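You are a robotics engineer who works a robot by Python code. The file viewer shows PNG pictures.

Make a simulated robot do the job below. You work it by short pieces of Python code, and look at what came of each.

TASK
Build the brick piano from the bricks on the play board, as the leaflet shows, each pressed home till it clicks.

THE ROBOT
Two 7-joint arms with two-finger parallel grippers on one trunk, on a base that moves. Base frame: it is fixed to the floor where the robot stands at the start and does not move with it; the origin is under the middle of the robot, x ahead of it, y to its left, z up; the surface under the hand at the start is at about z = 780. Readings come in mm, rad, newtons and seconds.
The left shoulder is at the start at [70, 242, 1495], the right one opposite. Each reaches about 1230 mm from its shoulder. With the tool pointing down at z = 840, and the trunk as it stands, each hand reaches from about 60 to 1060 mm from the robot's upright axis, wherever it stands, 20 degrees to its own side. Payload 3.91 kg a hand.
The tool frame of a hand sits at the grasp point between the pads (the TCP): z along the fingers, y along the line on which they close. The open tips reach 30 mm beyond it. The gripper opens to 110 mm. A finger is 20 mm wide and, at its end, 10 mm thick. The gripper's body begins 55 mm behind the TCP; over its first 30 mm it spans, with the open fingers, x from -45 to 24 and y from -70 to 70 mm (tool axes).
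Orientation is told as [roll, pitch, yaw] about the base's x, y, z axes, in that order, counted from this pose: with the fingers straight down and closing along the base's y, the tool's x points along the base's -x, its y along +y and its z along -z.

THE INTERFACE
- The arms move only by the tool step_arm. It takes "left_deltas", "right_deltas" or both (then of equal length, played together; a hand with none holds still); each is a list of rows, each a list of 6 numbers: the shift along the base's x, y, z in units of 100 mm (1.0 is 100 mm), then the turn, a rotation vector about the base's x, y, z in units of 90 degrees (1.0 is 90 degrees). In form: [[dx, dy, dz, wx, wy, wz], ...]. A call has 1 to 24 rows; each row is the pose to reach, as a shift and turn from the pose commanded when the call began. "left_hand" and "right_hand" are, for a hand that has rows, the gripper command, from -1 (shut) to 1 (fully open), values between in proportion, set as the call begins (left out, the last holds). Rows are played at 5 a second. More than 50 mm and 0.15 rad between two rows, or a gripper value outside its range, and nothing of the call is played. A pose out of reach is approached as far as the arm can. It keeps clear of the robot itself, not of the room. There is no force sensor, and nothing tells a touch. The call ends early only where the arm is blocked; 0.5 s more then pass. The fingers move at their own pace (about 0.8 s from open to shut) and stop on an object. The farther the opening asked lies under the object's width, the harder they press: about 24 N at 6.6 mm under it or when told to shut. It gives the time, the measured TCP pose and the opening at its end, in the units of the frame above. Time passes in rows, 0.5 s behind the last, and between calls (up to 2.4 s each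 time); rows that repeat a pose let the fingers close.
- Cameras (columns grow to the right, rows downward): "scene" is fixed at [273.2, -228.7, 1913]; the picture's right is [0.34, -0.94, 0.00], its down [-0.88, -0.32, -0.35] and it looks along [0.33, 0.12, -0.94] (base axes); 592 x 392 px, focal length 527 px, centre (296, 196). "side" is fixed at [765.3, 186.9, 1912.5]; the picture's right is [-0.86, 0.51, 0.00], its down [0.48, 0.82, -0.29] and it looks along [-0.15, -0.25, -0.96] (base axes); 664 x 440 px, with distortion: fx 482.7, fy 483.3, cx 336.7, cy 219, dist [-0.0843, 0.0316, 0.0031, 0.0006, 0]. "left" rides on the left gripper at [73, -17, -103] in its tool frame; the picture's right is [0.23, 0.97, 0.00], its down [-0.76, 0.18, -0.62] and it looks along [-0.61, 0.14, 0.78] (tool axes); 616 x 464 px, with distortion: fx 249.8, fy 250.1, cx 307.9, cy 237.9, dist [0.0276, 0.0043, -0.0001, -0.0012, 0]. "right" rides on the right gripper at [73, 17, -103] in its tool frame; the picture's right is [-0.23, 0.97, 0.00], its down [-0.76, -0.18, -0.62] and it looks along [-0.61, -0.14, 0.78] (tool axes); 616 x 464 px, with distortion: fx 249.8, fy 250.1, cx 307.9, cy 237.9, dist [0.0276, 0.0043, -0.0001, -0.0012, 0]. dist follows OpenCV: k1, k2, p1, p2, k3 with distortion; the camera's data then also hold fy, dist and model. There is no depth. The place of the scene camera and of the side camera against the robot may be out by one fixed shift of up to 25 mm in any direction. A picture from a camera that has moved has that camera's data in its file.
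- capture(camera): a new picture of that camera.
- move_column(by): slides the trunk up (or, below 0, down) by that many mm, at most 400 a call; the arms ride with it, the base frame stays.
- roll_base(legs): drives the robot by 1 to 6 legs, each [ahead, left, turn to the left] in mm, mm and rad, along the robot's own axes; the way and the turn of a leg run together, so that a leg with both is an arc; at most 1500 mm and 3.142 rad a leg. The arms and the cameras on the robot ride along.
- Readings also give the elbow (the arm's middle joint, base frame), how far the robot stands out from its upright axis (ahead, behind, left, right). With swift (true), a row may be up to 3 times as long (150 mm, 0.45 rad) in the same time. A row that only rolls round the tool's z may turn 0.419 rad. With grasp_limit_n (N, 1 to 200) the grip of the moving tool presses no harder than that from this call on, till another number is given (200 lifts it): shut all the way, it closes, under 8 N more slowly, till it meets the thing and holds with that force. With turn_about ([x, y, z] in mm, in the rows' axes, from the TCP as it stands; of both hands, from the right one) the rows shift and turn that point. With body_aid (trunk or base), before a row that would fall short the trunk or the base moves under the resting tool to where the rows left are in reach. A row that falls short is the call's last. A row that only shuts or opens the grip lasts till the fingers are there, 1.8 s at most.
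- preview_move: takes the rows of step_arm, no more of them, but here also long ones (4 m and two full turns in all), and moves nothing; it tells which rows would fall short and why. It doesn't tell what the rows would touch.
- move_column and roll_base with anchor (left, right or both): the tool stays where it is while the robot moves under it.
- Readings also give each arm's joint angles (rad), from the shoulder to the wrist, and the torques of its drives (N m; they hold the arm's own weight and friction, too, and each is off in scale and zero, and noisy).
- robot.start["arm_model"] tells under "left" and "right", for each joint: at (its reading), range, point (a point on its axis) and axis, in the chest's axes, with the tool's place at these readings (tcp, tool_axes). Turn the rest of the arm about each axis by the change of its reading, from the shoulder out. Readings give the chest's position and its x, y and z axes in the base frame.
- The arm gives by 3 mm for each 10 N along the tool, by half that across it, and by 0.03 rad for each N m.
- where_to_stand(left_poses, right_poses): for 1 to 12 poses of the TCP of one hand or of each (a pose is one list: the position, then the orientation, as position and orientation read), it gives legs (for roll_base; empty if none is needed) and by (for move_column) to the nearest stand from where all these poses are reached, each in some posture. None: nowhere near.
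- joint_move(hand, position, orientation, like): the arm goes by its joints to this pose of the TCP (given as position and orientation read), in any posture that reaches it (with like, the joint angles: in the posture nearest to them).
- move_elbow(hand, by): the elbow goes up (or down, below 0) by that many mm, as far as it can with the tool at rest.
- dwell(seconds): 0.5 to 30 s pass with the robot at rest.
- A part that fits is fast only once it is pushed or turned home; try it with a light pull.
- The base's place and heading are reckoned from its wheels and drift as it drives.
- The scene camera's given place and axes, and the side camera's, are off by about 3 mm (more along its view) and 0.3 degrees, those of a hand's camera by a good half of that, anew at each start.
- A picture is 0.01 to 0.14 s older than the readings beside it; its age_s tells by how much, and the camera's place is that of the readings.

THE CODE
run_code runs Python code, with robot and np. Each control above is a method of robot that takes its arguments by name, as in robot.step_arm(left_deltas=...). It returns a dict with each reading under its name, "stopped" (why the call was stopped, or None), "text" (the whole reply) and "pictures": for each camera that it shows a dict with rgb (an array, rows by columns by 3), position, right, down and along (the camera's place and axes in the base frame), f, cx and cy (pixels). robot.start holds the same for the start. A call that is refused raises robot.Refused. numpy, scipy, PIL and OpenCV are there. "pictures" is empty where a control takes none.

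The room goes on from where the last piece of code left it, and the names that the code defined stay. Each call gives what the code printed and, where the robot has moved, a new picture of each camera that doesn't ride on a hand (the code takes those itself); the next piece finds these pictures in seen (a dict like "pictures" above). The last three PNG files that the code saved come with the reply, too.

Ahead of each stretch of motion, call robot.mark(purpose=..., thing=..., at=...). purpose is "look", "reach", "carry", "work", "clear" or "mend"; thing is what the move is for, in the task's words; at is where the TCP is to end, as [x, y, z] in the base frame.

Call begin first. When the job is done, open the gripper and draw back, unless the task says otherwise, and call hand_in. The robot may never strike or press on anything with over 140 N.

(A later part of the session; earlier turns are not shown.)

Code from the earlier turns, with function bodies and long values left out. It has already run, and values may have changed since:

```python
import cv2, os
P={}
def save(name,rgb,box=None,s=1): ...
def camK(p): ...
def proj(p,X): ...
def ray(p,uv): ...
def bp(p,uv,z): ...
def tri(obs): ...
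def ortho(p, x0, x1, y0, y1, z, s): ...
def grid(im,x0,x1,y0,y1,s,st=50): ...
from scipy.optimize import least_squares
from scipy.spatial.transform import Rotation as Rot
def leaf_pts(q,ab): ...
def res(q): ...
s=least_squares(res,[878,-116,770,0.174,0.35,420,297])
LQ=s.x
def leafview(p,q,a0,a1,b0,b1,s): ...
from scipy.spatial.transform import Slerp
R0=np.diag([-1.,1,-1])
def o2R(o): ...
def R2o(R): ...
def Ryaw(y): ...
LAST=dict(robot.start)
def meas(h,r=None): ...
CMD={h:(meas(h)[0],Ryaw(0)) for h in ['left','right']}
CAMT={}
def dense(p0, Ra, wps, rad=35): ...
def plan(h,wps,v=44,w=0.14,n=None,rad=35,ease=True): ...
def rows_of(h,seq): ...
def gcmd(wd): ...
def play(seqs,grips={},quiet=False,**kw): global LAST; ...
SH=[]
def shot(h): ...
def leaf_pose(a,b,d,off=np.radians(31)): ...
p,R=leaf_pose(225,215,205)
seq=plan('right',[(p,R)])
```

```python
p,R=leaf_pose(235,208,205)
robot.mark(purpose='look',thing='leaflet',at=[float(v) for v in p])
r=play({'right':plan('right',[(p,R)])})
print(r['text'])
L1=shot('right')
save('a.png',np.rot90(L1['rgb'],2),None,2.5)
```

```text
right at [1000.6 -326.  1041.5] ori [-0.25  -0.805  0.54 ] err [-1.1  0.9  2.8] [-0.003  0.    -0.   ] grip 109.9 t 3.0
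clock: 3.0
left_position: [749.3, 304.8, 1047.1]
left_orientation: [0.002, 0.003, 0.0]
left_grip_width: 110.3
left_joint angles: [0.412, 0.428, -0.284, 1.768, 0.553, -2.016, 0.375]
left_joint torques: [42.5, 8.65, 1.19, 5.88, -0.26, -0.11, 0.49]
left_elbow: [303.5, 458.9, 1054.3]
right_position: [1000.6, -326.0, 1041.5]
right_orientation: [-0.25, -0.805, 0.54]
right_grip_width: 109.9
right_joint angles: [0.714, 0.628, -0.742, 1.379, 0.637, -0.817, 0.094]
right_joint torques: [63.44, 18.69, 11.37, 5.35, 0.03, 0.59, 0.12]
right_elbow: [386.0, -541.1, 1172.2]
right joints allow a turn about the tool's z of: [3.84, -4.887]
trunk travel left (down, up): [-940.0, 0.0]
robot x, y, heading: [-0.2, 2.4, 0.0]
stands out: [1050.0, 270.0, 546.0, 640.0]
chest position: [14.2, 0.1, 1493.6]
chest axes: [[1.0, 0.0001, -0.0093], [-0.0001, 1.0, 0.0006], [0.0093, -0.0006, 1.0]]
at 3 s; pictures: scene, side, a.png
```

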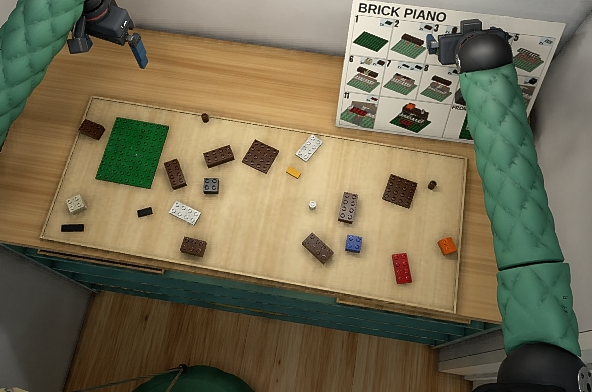

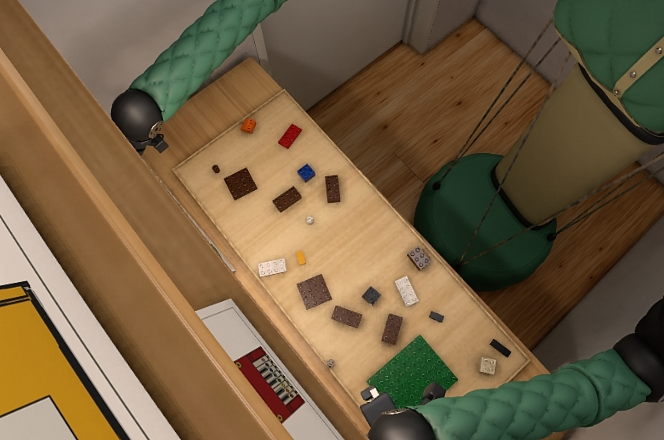

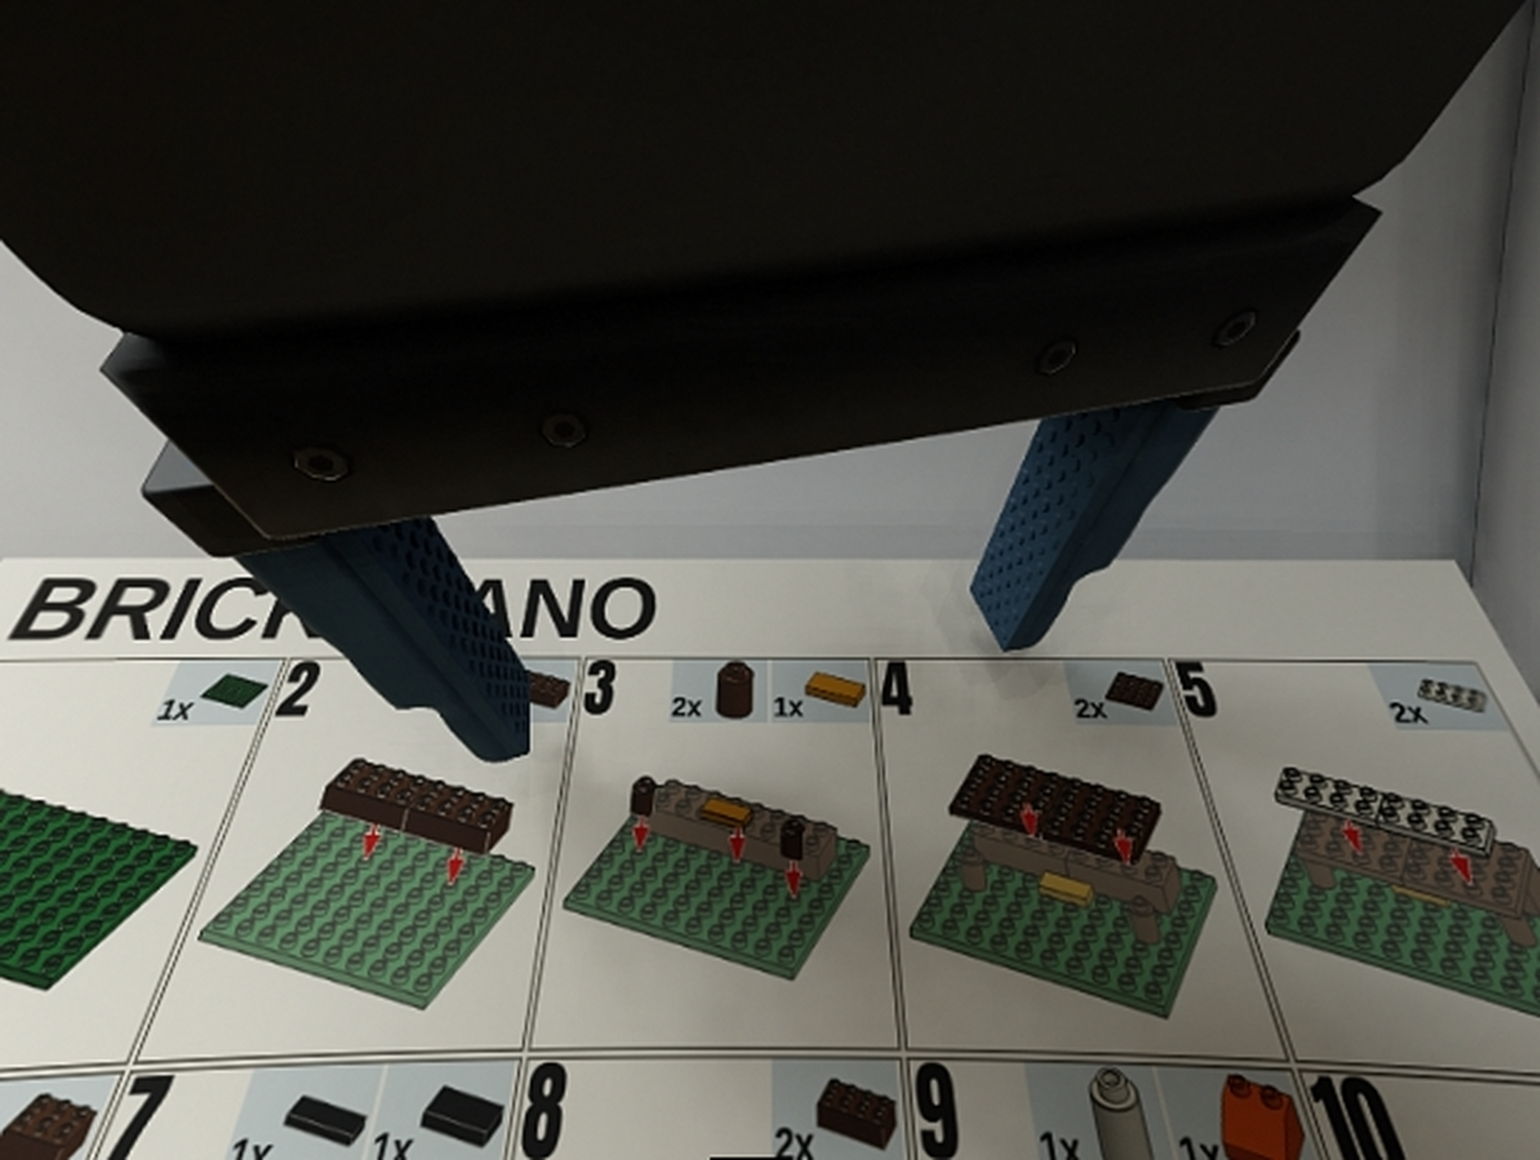

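```python
save('a.png',leafview(L1,LQ,90,270,175,275,8.5))
save('b.png',leafview(L1,LQ,260,440,175,275,8.5))
```

```text
at 3 s; pictures: a.png, b.png
```

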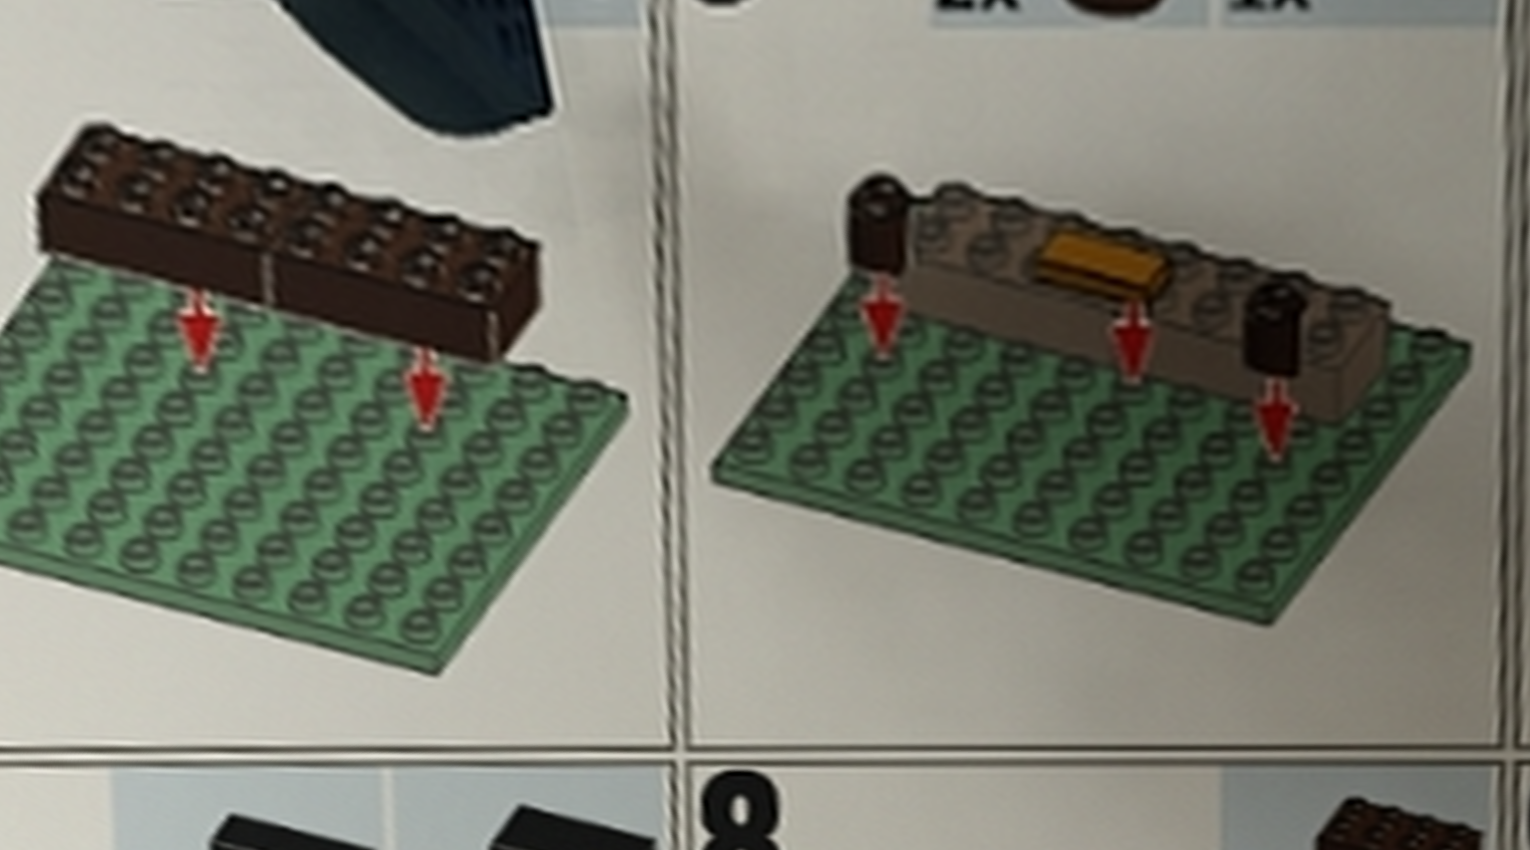

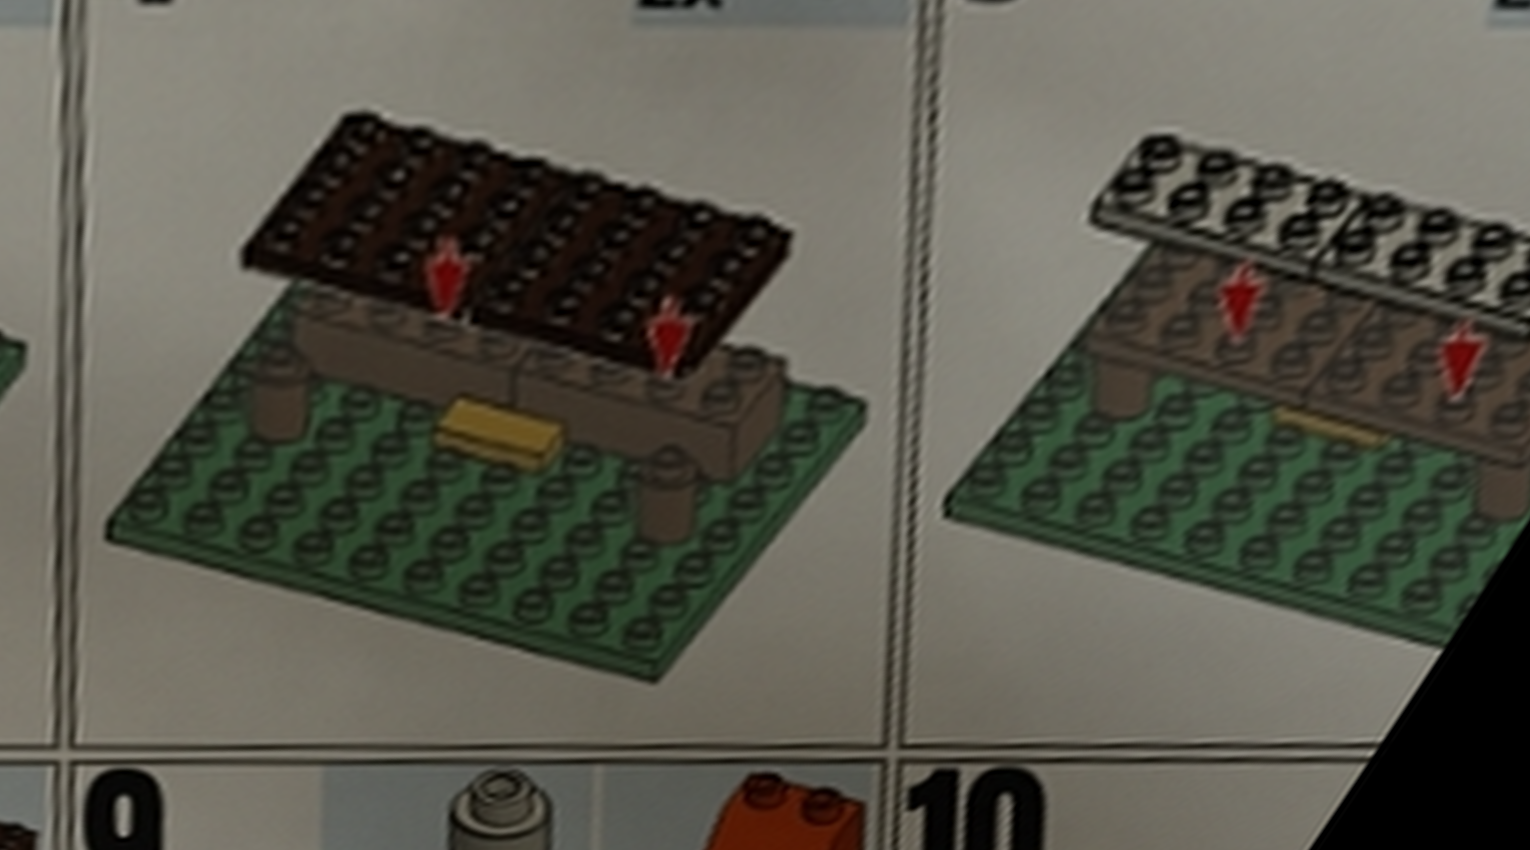

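```python
p,R=leaf_pose(235,122,205); p2,R2=leaf_pose(225,50,205)
robot.mark(purpose='look',thing='leaflet',at=[float(v) for v in p2])
r=play({'right':plan('right',[(p,R)])})
L2=shot('right')
r=play({'right':plan('right',[(p2,R2)])})
L3=shot('right')
save('a.png',leafview(L2,LQ,10,270,90,182,6))
save('b.png',leafview(L2,LQ,180,440,90,182,6))
save('c.png',leafview(L3,LQ,10,420,0,100,3.9))
```

```text
right at [ 952.7 -337.6  970.9] ori [-0.25  -0.807  0.54 ] err [-1.1 -0.9  3. ] [-0.002 -0.002 -0.   ] grip 109.9 t 3.9
right at [ 911.2 -335.4  912.1] ori [-0.249 -0.809  0.542] err [-0.5 -0.2  3.4] [-0.001 -0.003  0.002] grip 109.9 t 4.7
at 5 s; pictures: scene, side, a.png, b.png, c.png
```

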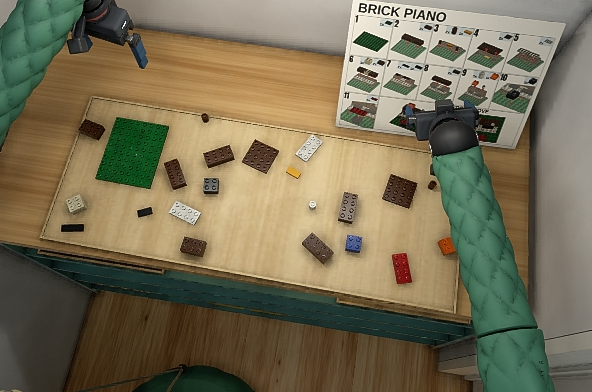

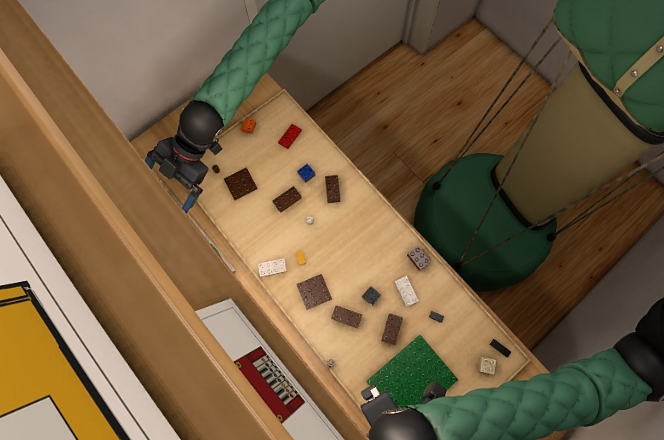

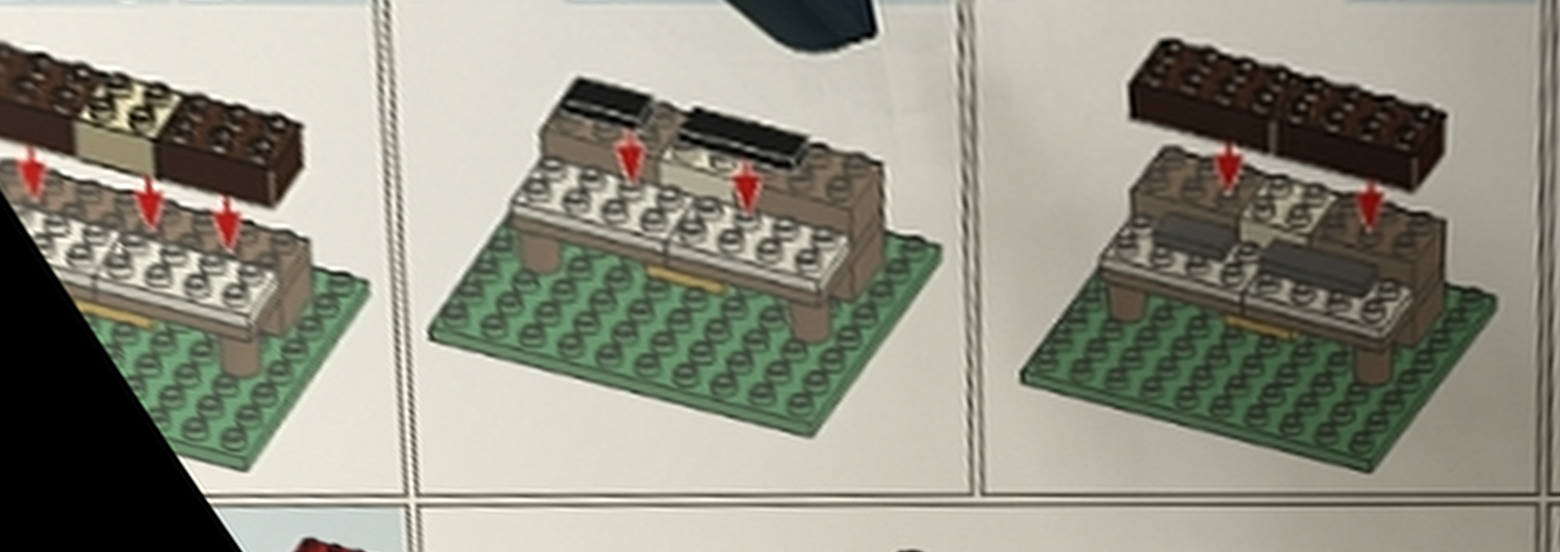

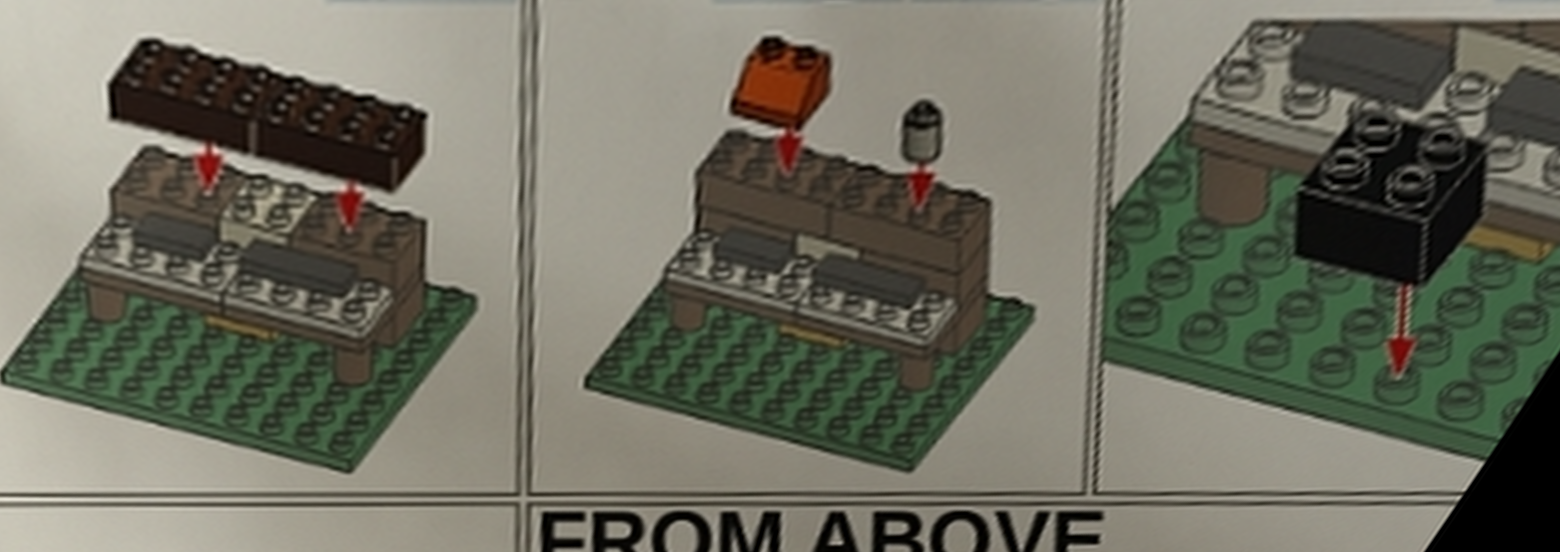

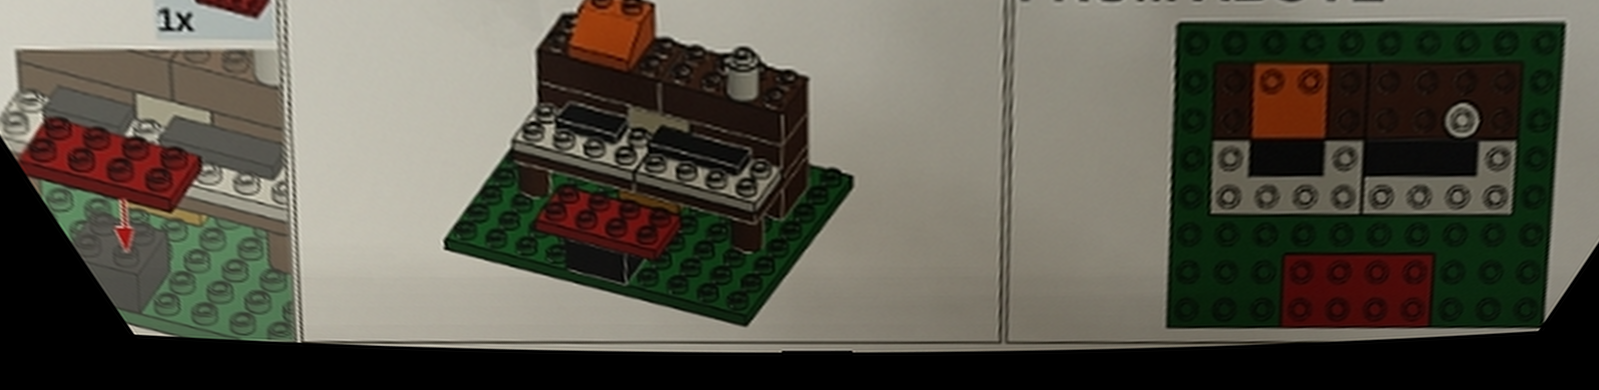

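```python
save('a.png',grid(ortho(P['left'],620,820,-30,490,786,3),620,820,-30,490,3,st=20))
save('b.png',grid(ortho(P['right'],600,860,-490,-30,786,3.3),600,860,-490,-30,3.3,st=20))
save('c.png',grid(ortho(P['scene'],500,820,-30,490,786,3),500,820,-30,490,3,st=20))
```

```text
at 5 s; pictures: a.png, b.png, c.png
```

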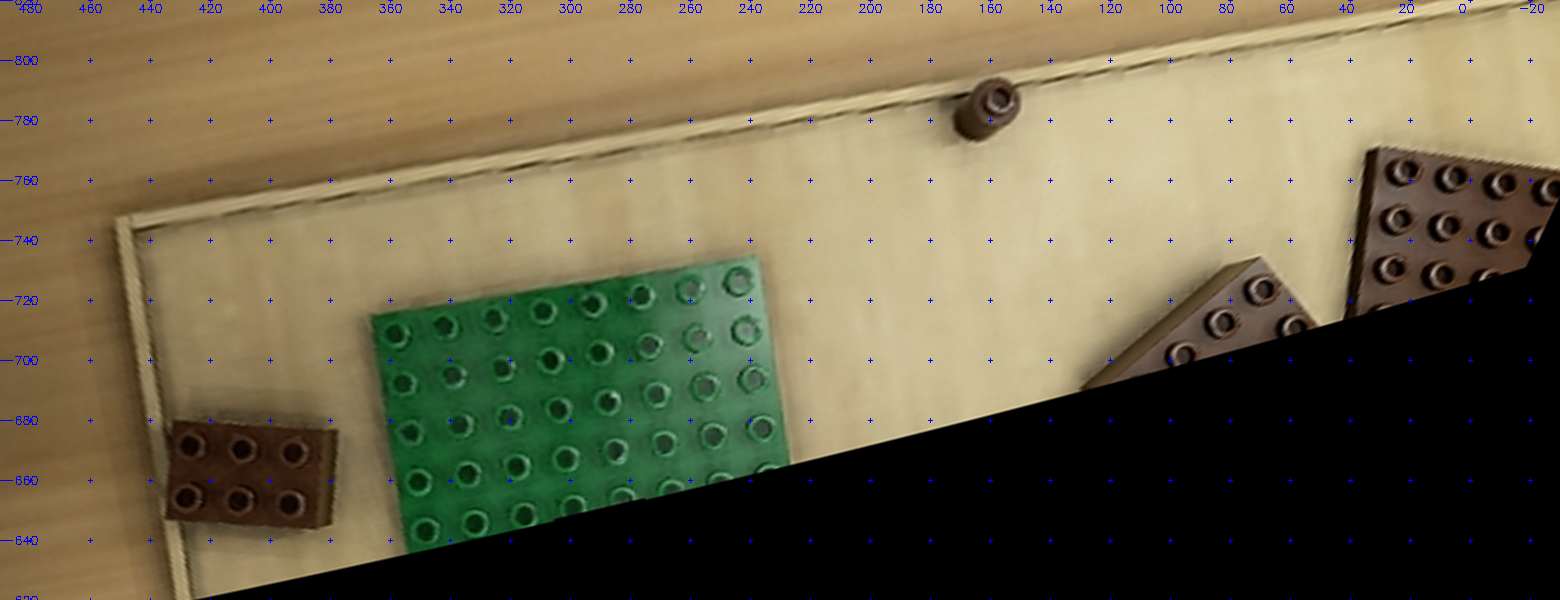

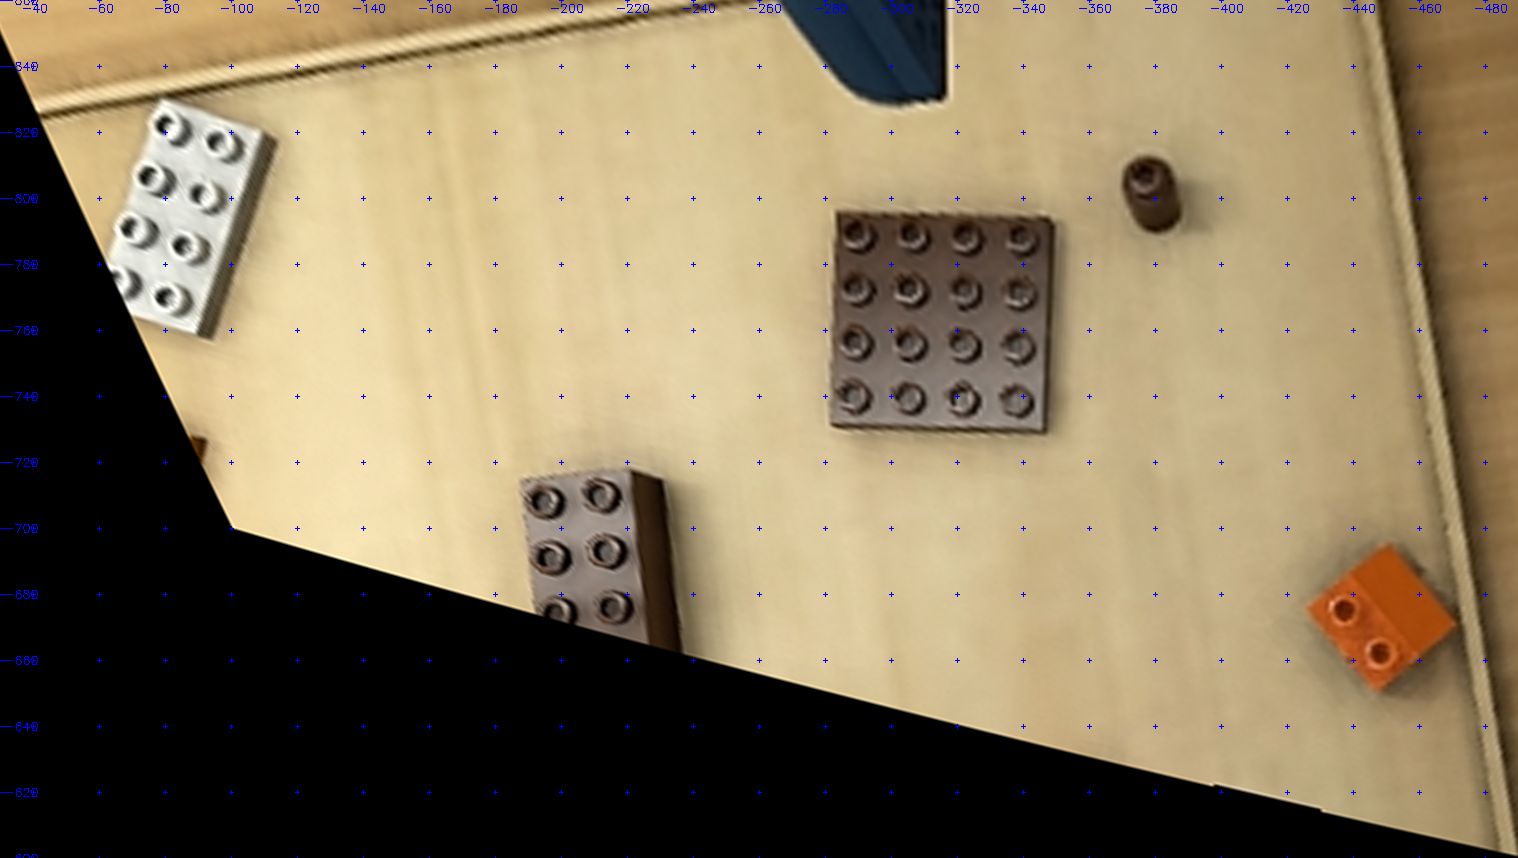

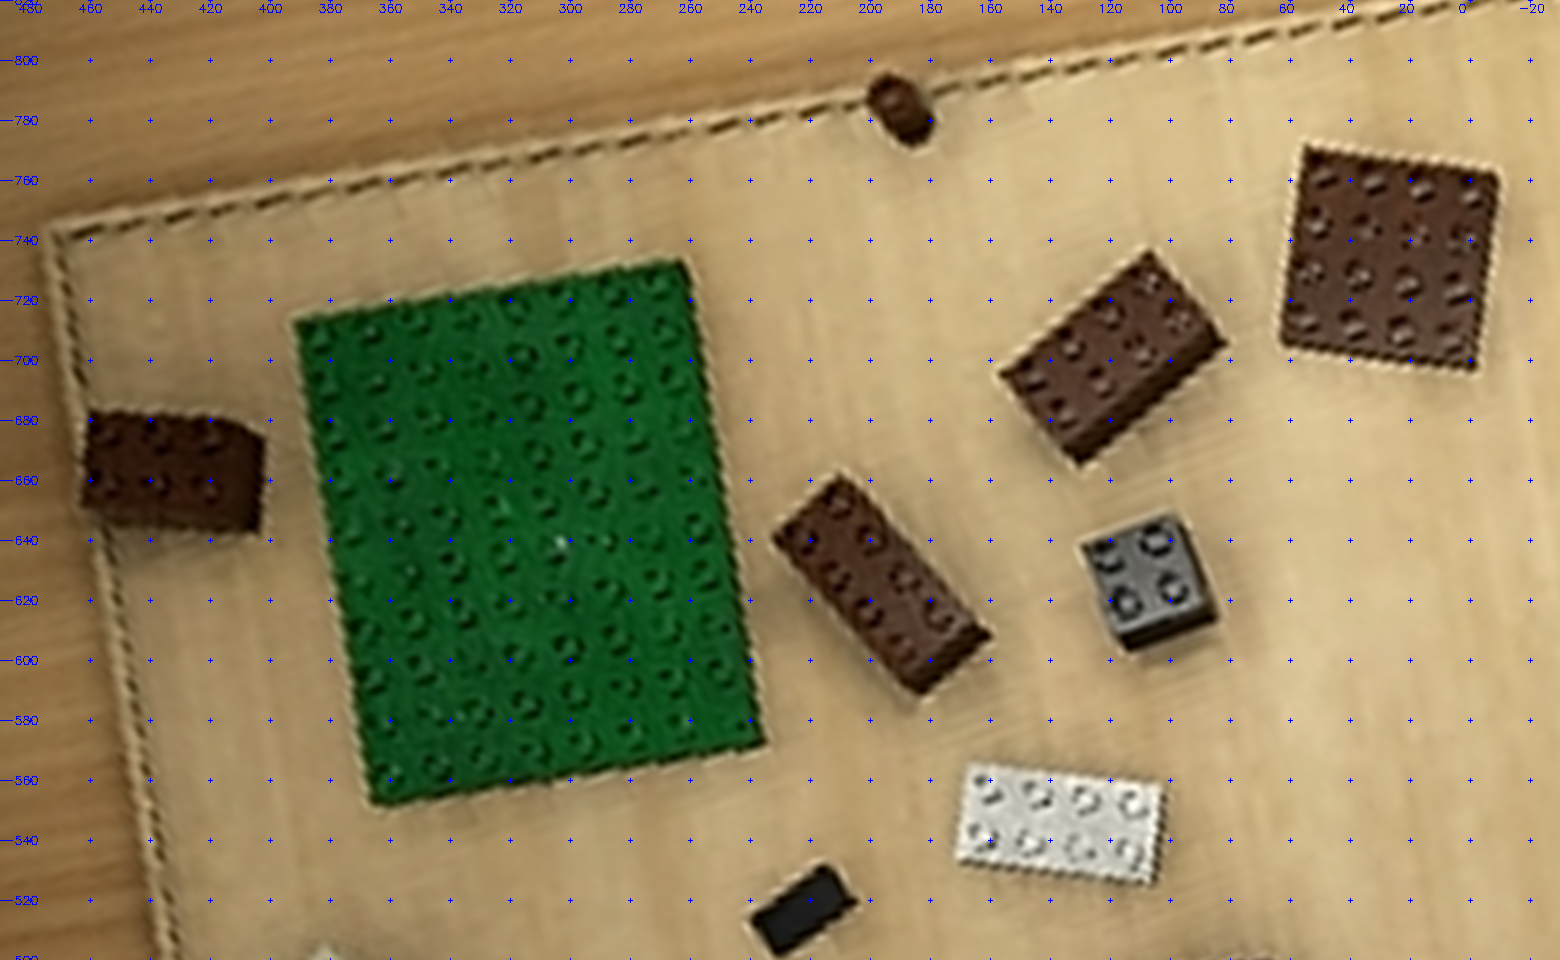

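```python
def o2px(p,c,r,x1,y1,z,s): return proj(p,np.array([x1-r/s,y1-c/s,z]))
# (scene px, side px, hand cam, hand px, height over board)
sc=lambda c,r:o2px(P['scene'],c,r,820,490,786,3); sc1=lambda c,r:o2px(P['scene'],c,r,950,550,785,1.4); sd1=lambda c,r:o2px(P['side'],c,r,950,550,785,1.4)
lf=lambda c,r:o2px(P['left'],c,r,820,490,786,3); rt=lambda c,r:o2px(P['right'],c,r,860,-30,786,3.3)
corr=[(sc(293,319),None,'left',lf(371,315),6.4),(sc(686,260),sd1(426,314),'left',lf(758,256),6.4),(sc(1305,146),sd1(712,263),'left',lf(1379,147),6.4),
 (sc1(1153,215),sd1(1166,231),'right',rt(836,211),6.4),(sc1(1244,218),sd1(1259,233),'right',rt(1050,217),6.4),(sc1(1150,310),sd1(1164,320),'right',rt(830,424),6.4),(sc1(1241,313),sd1(1257,323),'right',rt(1044,430),6.4),
 (sc1(865,169),sd1(884,183),'right',rt(161,97),6.4),(sc1(881,269),sd1(898,283),'right',rt(197,333),6.4),
 (sc(371,806),sd1(281,565),None,None,6.4),(sc(766,742),sd1(460,537),None,None,6.4)]
def shifted(p,d):
    q=dict(p); q['position']=np.array(p['position'])+d[:3]
    if len(d)>3:
        Rr=Rot.from_rotvec(d[3:6]).as_matrix()
        for k in ('right','down','along'): q[k]=Rr@np.array(p[k])
    return q
def res(q):
    s1=shifted(P['scene'],q[0:6]); s2=shifted(P['side'],q[6:12]); zb=q[12]; r=[]; Xs=[]
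    for i,(a,b,h,c,dz) in enumerate(corr):
        X=np.r_[q[13+2*i:15+2*i],zb+dz]; Xs.append(X)
        r.append((proj(s1,X)-a)/.4)
        if b is not None: r.append((proj(s2,X)-b)/.4)
        if h: r.append((proj(P[h],X)-c)/1.2)
    r+= [q[3:6]/.005,q[9:12]/.005,(q[0:3]-q[6:9])/5,q[0:3]/20,[(zb-780)/5],[(np.linalg.norm(Xs[0]-Xs[1])-128)/1,(np.linalg.norm(Xs[1]-Xs[10])-160)/1]]
    return np.concatenate(r)
q0=np.r_[np.zeros(12),780,np.concatenate([bp(P['scene'],c[0],786)[0,:2] for c in corr])]
s=least_squares(res,q0); print(s.x[:13].round(3)); print(s.fun.round(1)); print(s.x[13:].reshape(-1,2).round(1))
SCD=s.x[0:6]; SDD=s.x[6:12]; ZB=s.x[12]
SC=shifted(P['scene'],SCD); SD=shifted(P['side'],SDD)
save('a.png',grid(ortho(SC,380,850,-20,460,ZB+19,3),380,850,-20,460,3,st=20))
save('b.png',grid(ortho(SC,480,860,-490,0,ZB+19,3),480,860,-490,0,3,st=20))
```

```text
[ 1.22730e+01 -7.55400e+00 -1.33020e+01 -5.00000e-03  3.00000e-03
 -2.00000e-03  1.05730e+01 -7.61400e+00 -5.46000e+00  0.00000e+00
  3.00000e-03  2.00000e-03  7.86452e+02]
[ 0.5  0.1  0.  -0.1 -0.2 -0.4  0.1  0.4 -0.4 -0.1 -0.1  0.7 -0.1 -0.2
  0.3  0.6 -1.   0.7 -1.1 -0.4  0.1  0.3 -0.2  0.6 -0.2  0.4 -0.3  0.4
  0.1 -1.1  0.5 -0.7  0.1 -0.4  0.8 -0.9  1.1  0.3 -0.4 -0.4  0.3  0.2
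  0.   0.4 -0.1 -0.3 -0.2  0.4 -0.6  0.1 -0.  -0.3  0.7 -0.1  0.7  0.2
 -0.8 -0.1 -0.3 -0.7 -1.   0.6 -0.3  0.   0.6  0.4  0.3  0.  -1.6  0.6
 -0.4 -0.7  1.3  0.5 -0.4]
[[ 714.2  364.8]
 [ 733.6  237.8]
 [ 769.9   35.4]
 [ 793.9 -285.7]
 [ 792.3 -350.1]
 [ 729.5 -284. ]
 [ 727.5 -348.4]
 [ 826.8  -85.3]
 [ 756.7  -95.9]
 [ 555.7  339.9]
 [ 576.   212.4]]
at 5 s; pictures: a.png, b.png
```

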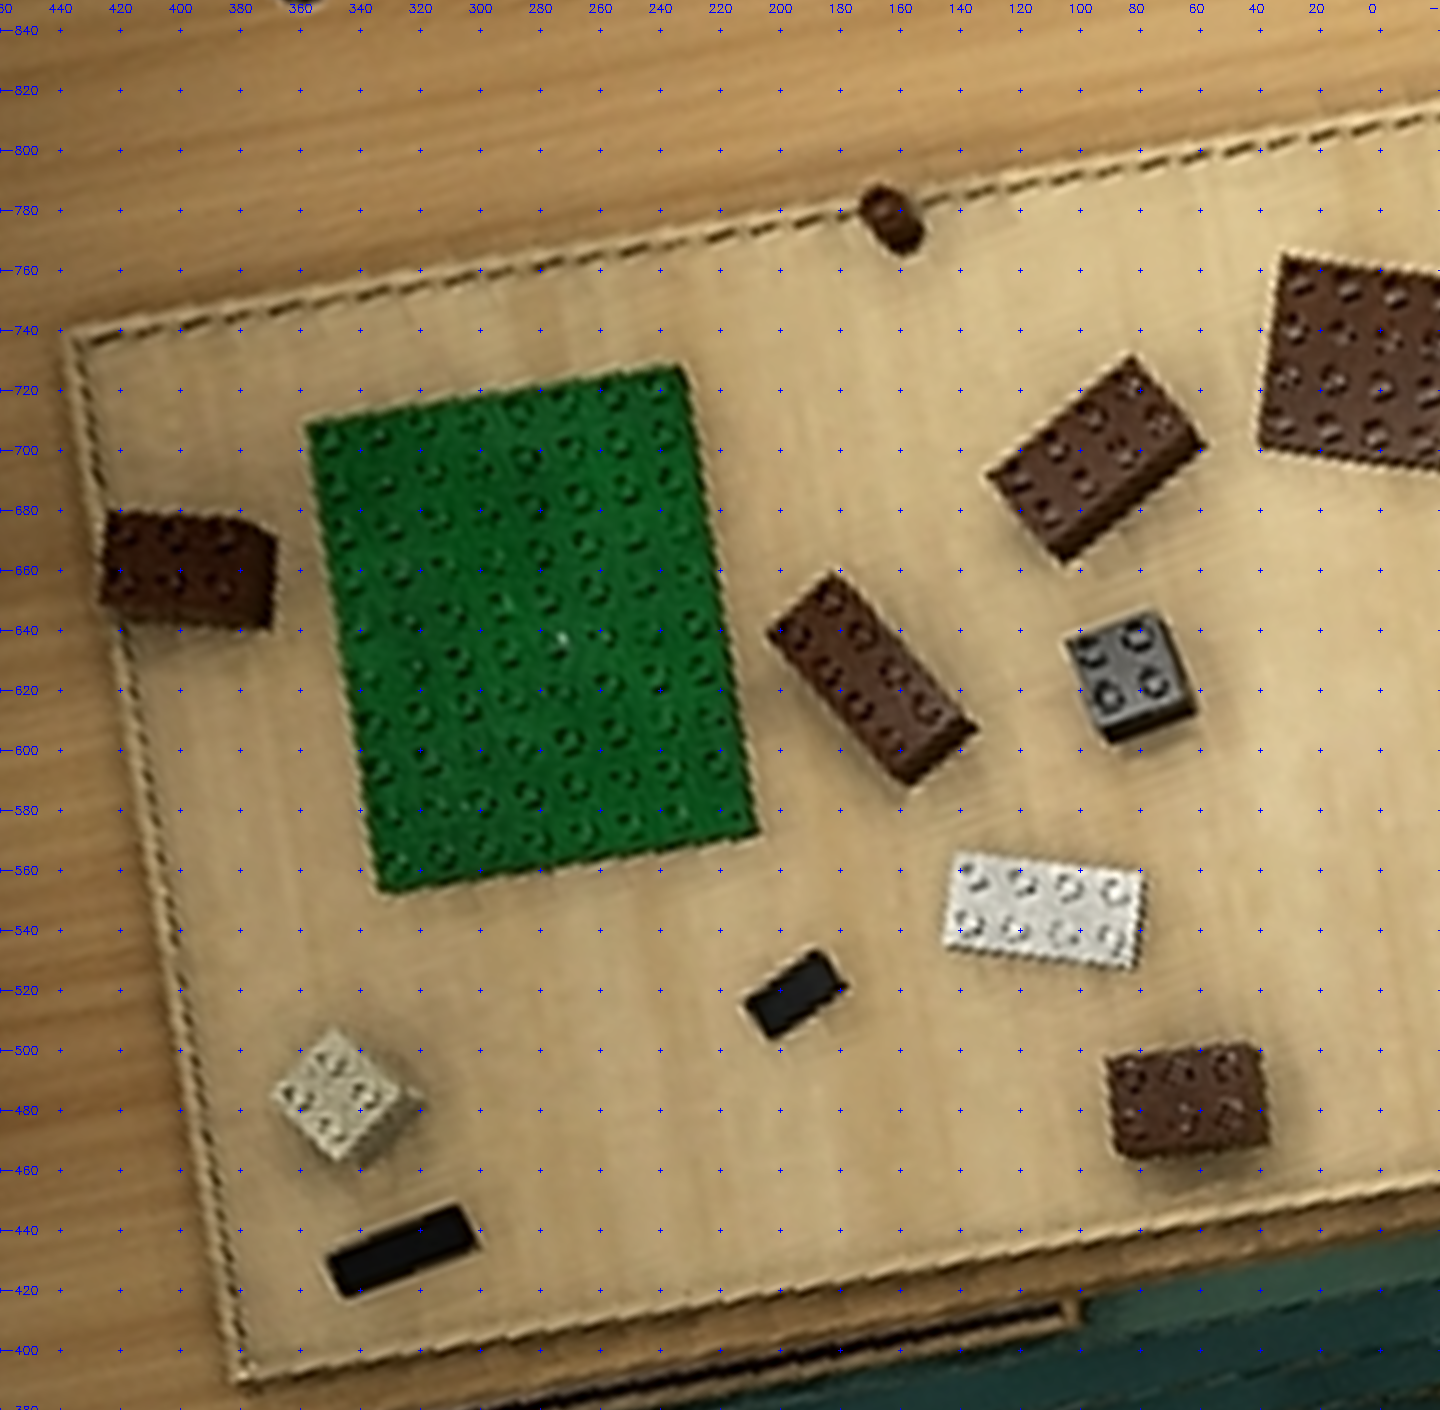

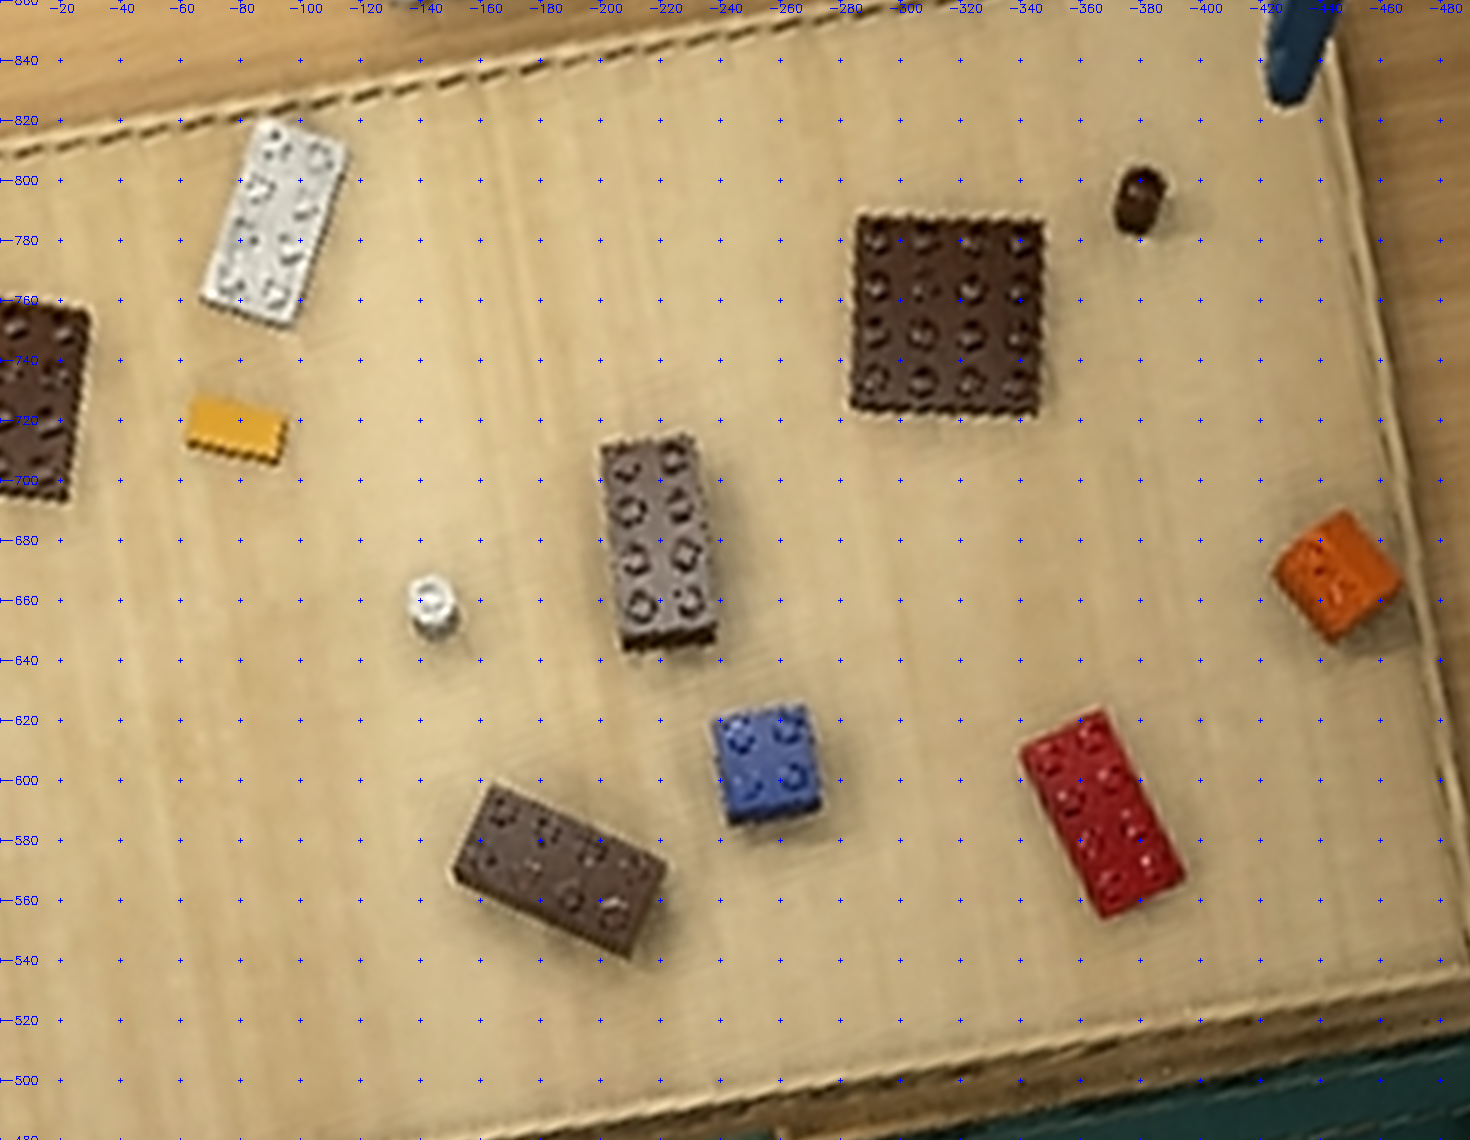

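```python
pA=np.array([625.5,171.5,862]); pJ=np.array([798,-380,865.])
robot.mark(purpose='reach',thing='brown 2x4 brick',at=[625.5,171.5,824])
sl=plan('left',[(pA+[15,15,60],None),(pA,Ryaw(0.76))]); sr=plan('right',[(pJ+[15,5,30],None),(pJ,Ryaw(1.5))])
n=max(len(sl),len(sr))
sl=plan('left',[(pA+[15,15,60],None),(pA,Ryaw(0.76))],n=n); sr=plan('right',[(pJ+[15,5,30],None),(pJ,Ryaw(1.5))],n=n)
print(n,robot.preview_move(left_deltas=rows_of('left',sl),right_deltas=rows_of('right',sr))['text'])
r=play({'left':sl,'right':sr},{'left':54,'right':36})
print(r['text'])
sA=shot('left'); sJ=shot('right')
save('a.png',sA['rgb'],(0,0,616,320),2.5)
save('b.png',sJ['rgb'],(0,0,616,320),2.5)
```

```text
11 every row is in reach
STOPPED stopped in row 3 (left hand): the arm was blocked; the commanded pose is now the measured one
clock: 5.6
left_position: [741.3, 292.2, 1034.6]
left_orientation: [0.005, 0.004, 0.046]
left_grip_width: 54.4
left_joint angles: [0.407, 0.456, -0.34, 1.778, 0.588, -1.984, 0.478]
left_joint torques: [43.93, 9.29, 2.0, 7.15, -0.31, 0.01, 0.41]
left_elbow: [296.1, 469.8, 1059.7]
right_position: [901.9, -336.2, 911.9]
right_orientation: [-0.269, -0.743, 0.625]
right_grip_width: 35.9
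right_joint angles: [0.536, 0.698, -0.791, 1.44, 0.588, -0.693, 0.098]
right_joint torques: [52.76, 25.79, 11.92, 4.72, 0.15, 0.69, 0.0]
right_elbow: [312.5, -570.4, 1138.8]
left joints allow a turn about the tool's z of: [3.84, -2.618]
right joints allow a turn about the tool's z of: [3.665, -5.061]
trunk travel left (down, up): [-940.0, 0.0]
robot x, y, heading: [-0.2, 2.4, 0.0]
stands out: [940.0, 270.0, 561.0, 669.0]
chest position: [13.2, -0.7, 1493.7]
chest axes: [[1.0, 0.0001, -0.0085], [-0.0001, 1.0, 0.0004], [0.0085, -0.0004, 1.0]]
stopped in row 3 (left hand): the arm was blocked; the commanded pose is now the measured one
left at [ 741.3  292.2 1034.6] ori [0.005 0.004 0.046] err [115.8 120.7 172.6] [ 0.003  0.006 -0.714] grip 54.4 t 5.6
right at [ 901.9 -336.2  911.9] ori [-0.269 -0.743  0.625] err [103.9  43.8  46.9] [ 0.541 -0.606 -0.928] grip 35.9 t 5.6
clock: 5.6
left_position: [741.3, 292.2, 1034.6]
left_orientation: [0.005, 0.004, 0.046]
left_grip_width: 54.4
left_joint angles: [0.407, 0.456, -0.34, 1.778, 0.588, -1.984, 0.478]
left_joint torques: [43.93, 9.29, 2.0, 7.15, -0.31, 0.01, 0.41]
left_elbow: [296.1, 469.8, 1059.7]
right_position: [901.9, -336.2, 911.9]
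right_orientation: [-0.269, -0.743, 0.625]
right_grip_width: 35.9
right_joint angles: [0.536, 0.698, -0.791, 1.44, 0.588, -0.693, 0.098]
right_joint torques: [52.76, 25.79, 11.92, 4.72, 0.15, 0.69, 0.0]
right_elbow: [312.5, -570.4, 1138.8]
left joints allow a turn about the tool's z of: [3.84, -2.618]
right joints allow a turn about the tool's z of: [3.665, -5.061]
trunk travel left (down, up): [-940.0, 0.0]
robot x, y, heading: [-0.2, 2.4, 0.0]
stands out: [940.0, 270.0, 561.0, 669.0]
chest position: [13.2, -0.7, 1493.7]
chest axes: [[1.0, 0.0001, -0.0085], [-0.0001, 1.0, 0.0004], [0.0085, -0.0004, 1.0]]
stopped in row 3 (left hand): the arm was blocked; the commanded pose is now the measured one
at 6 s; pictures: scene, side, a.png, b.png
```

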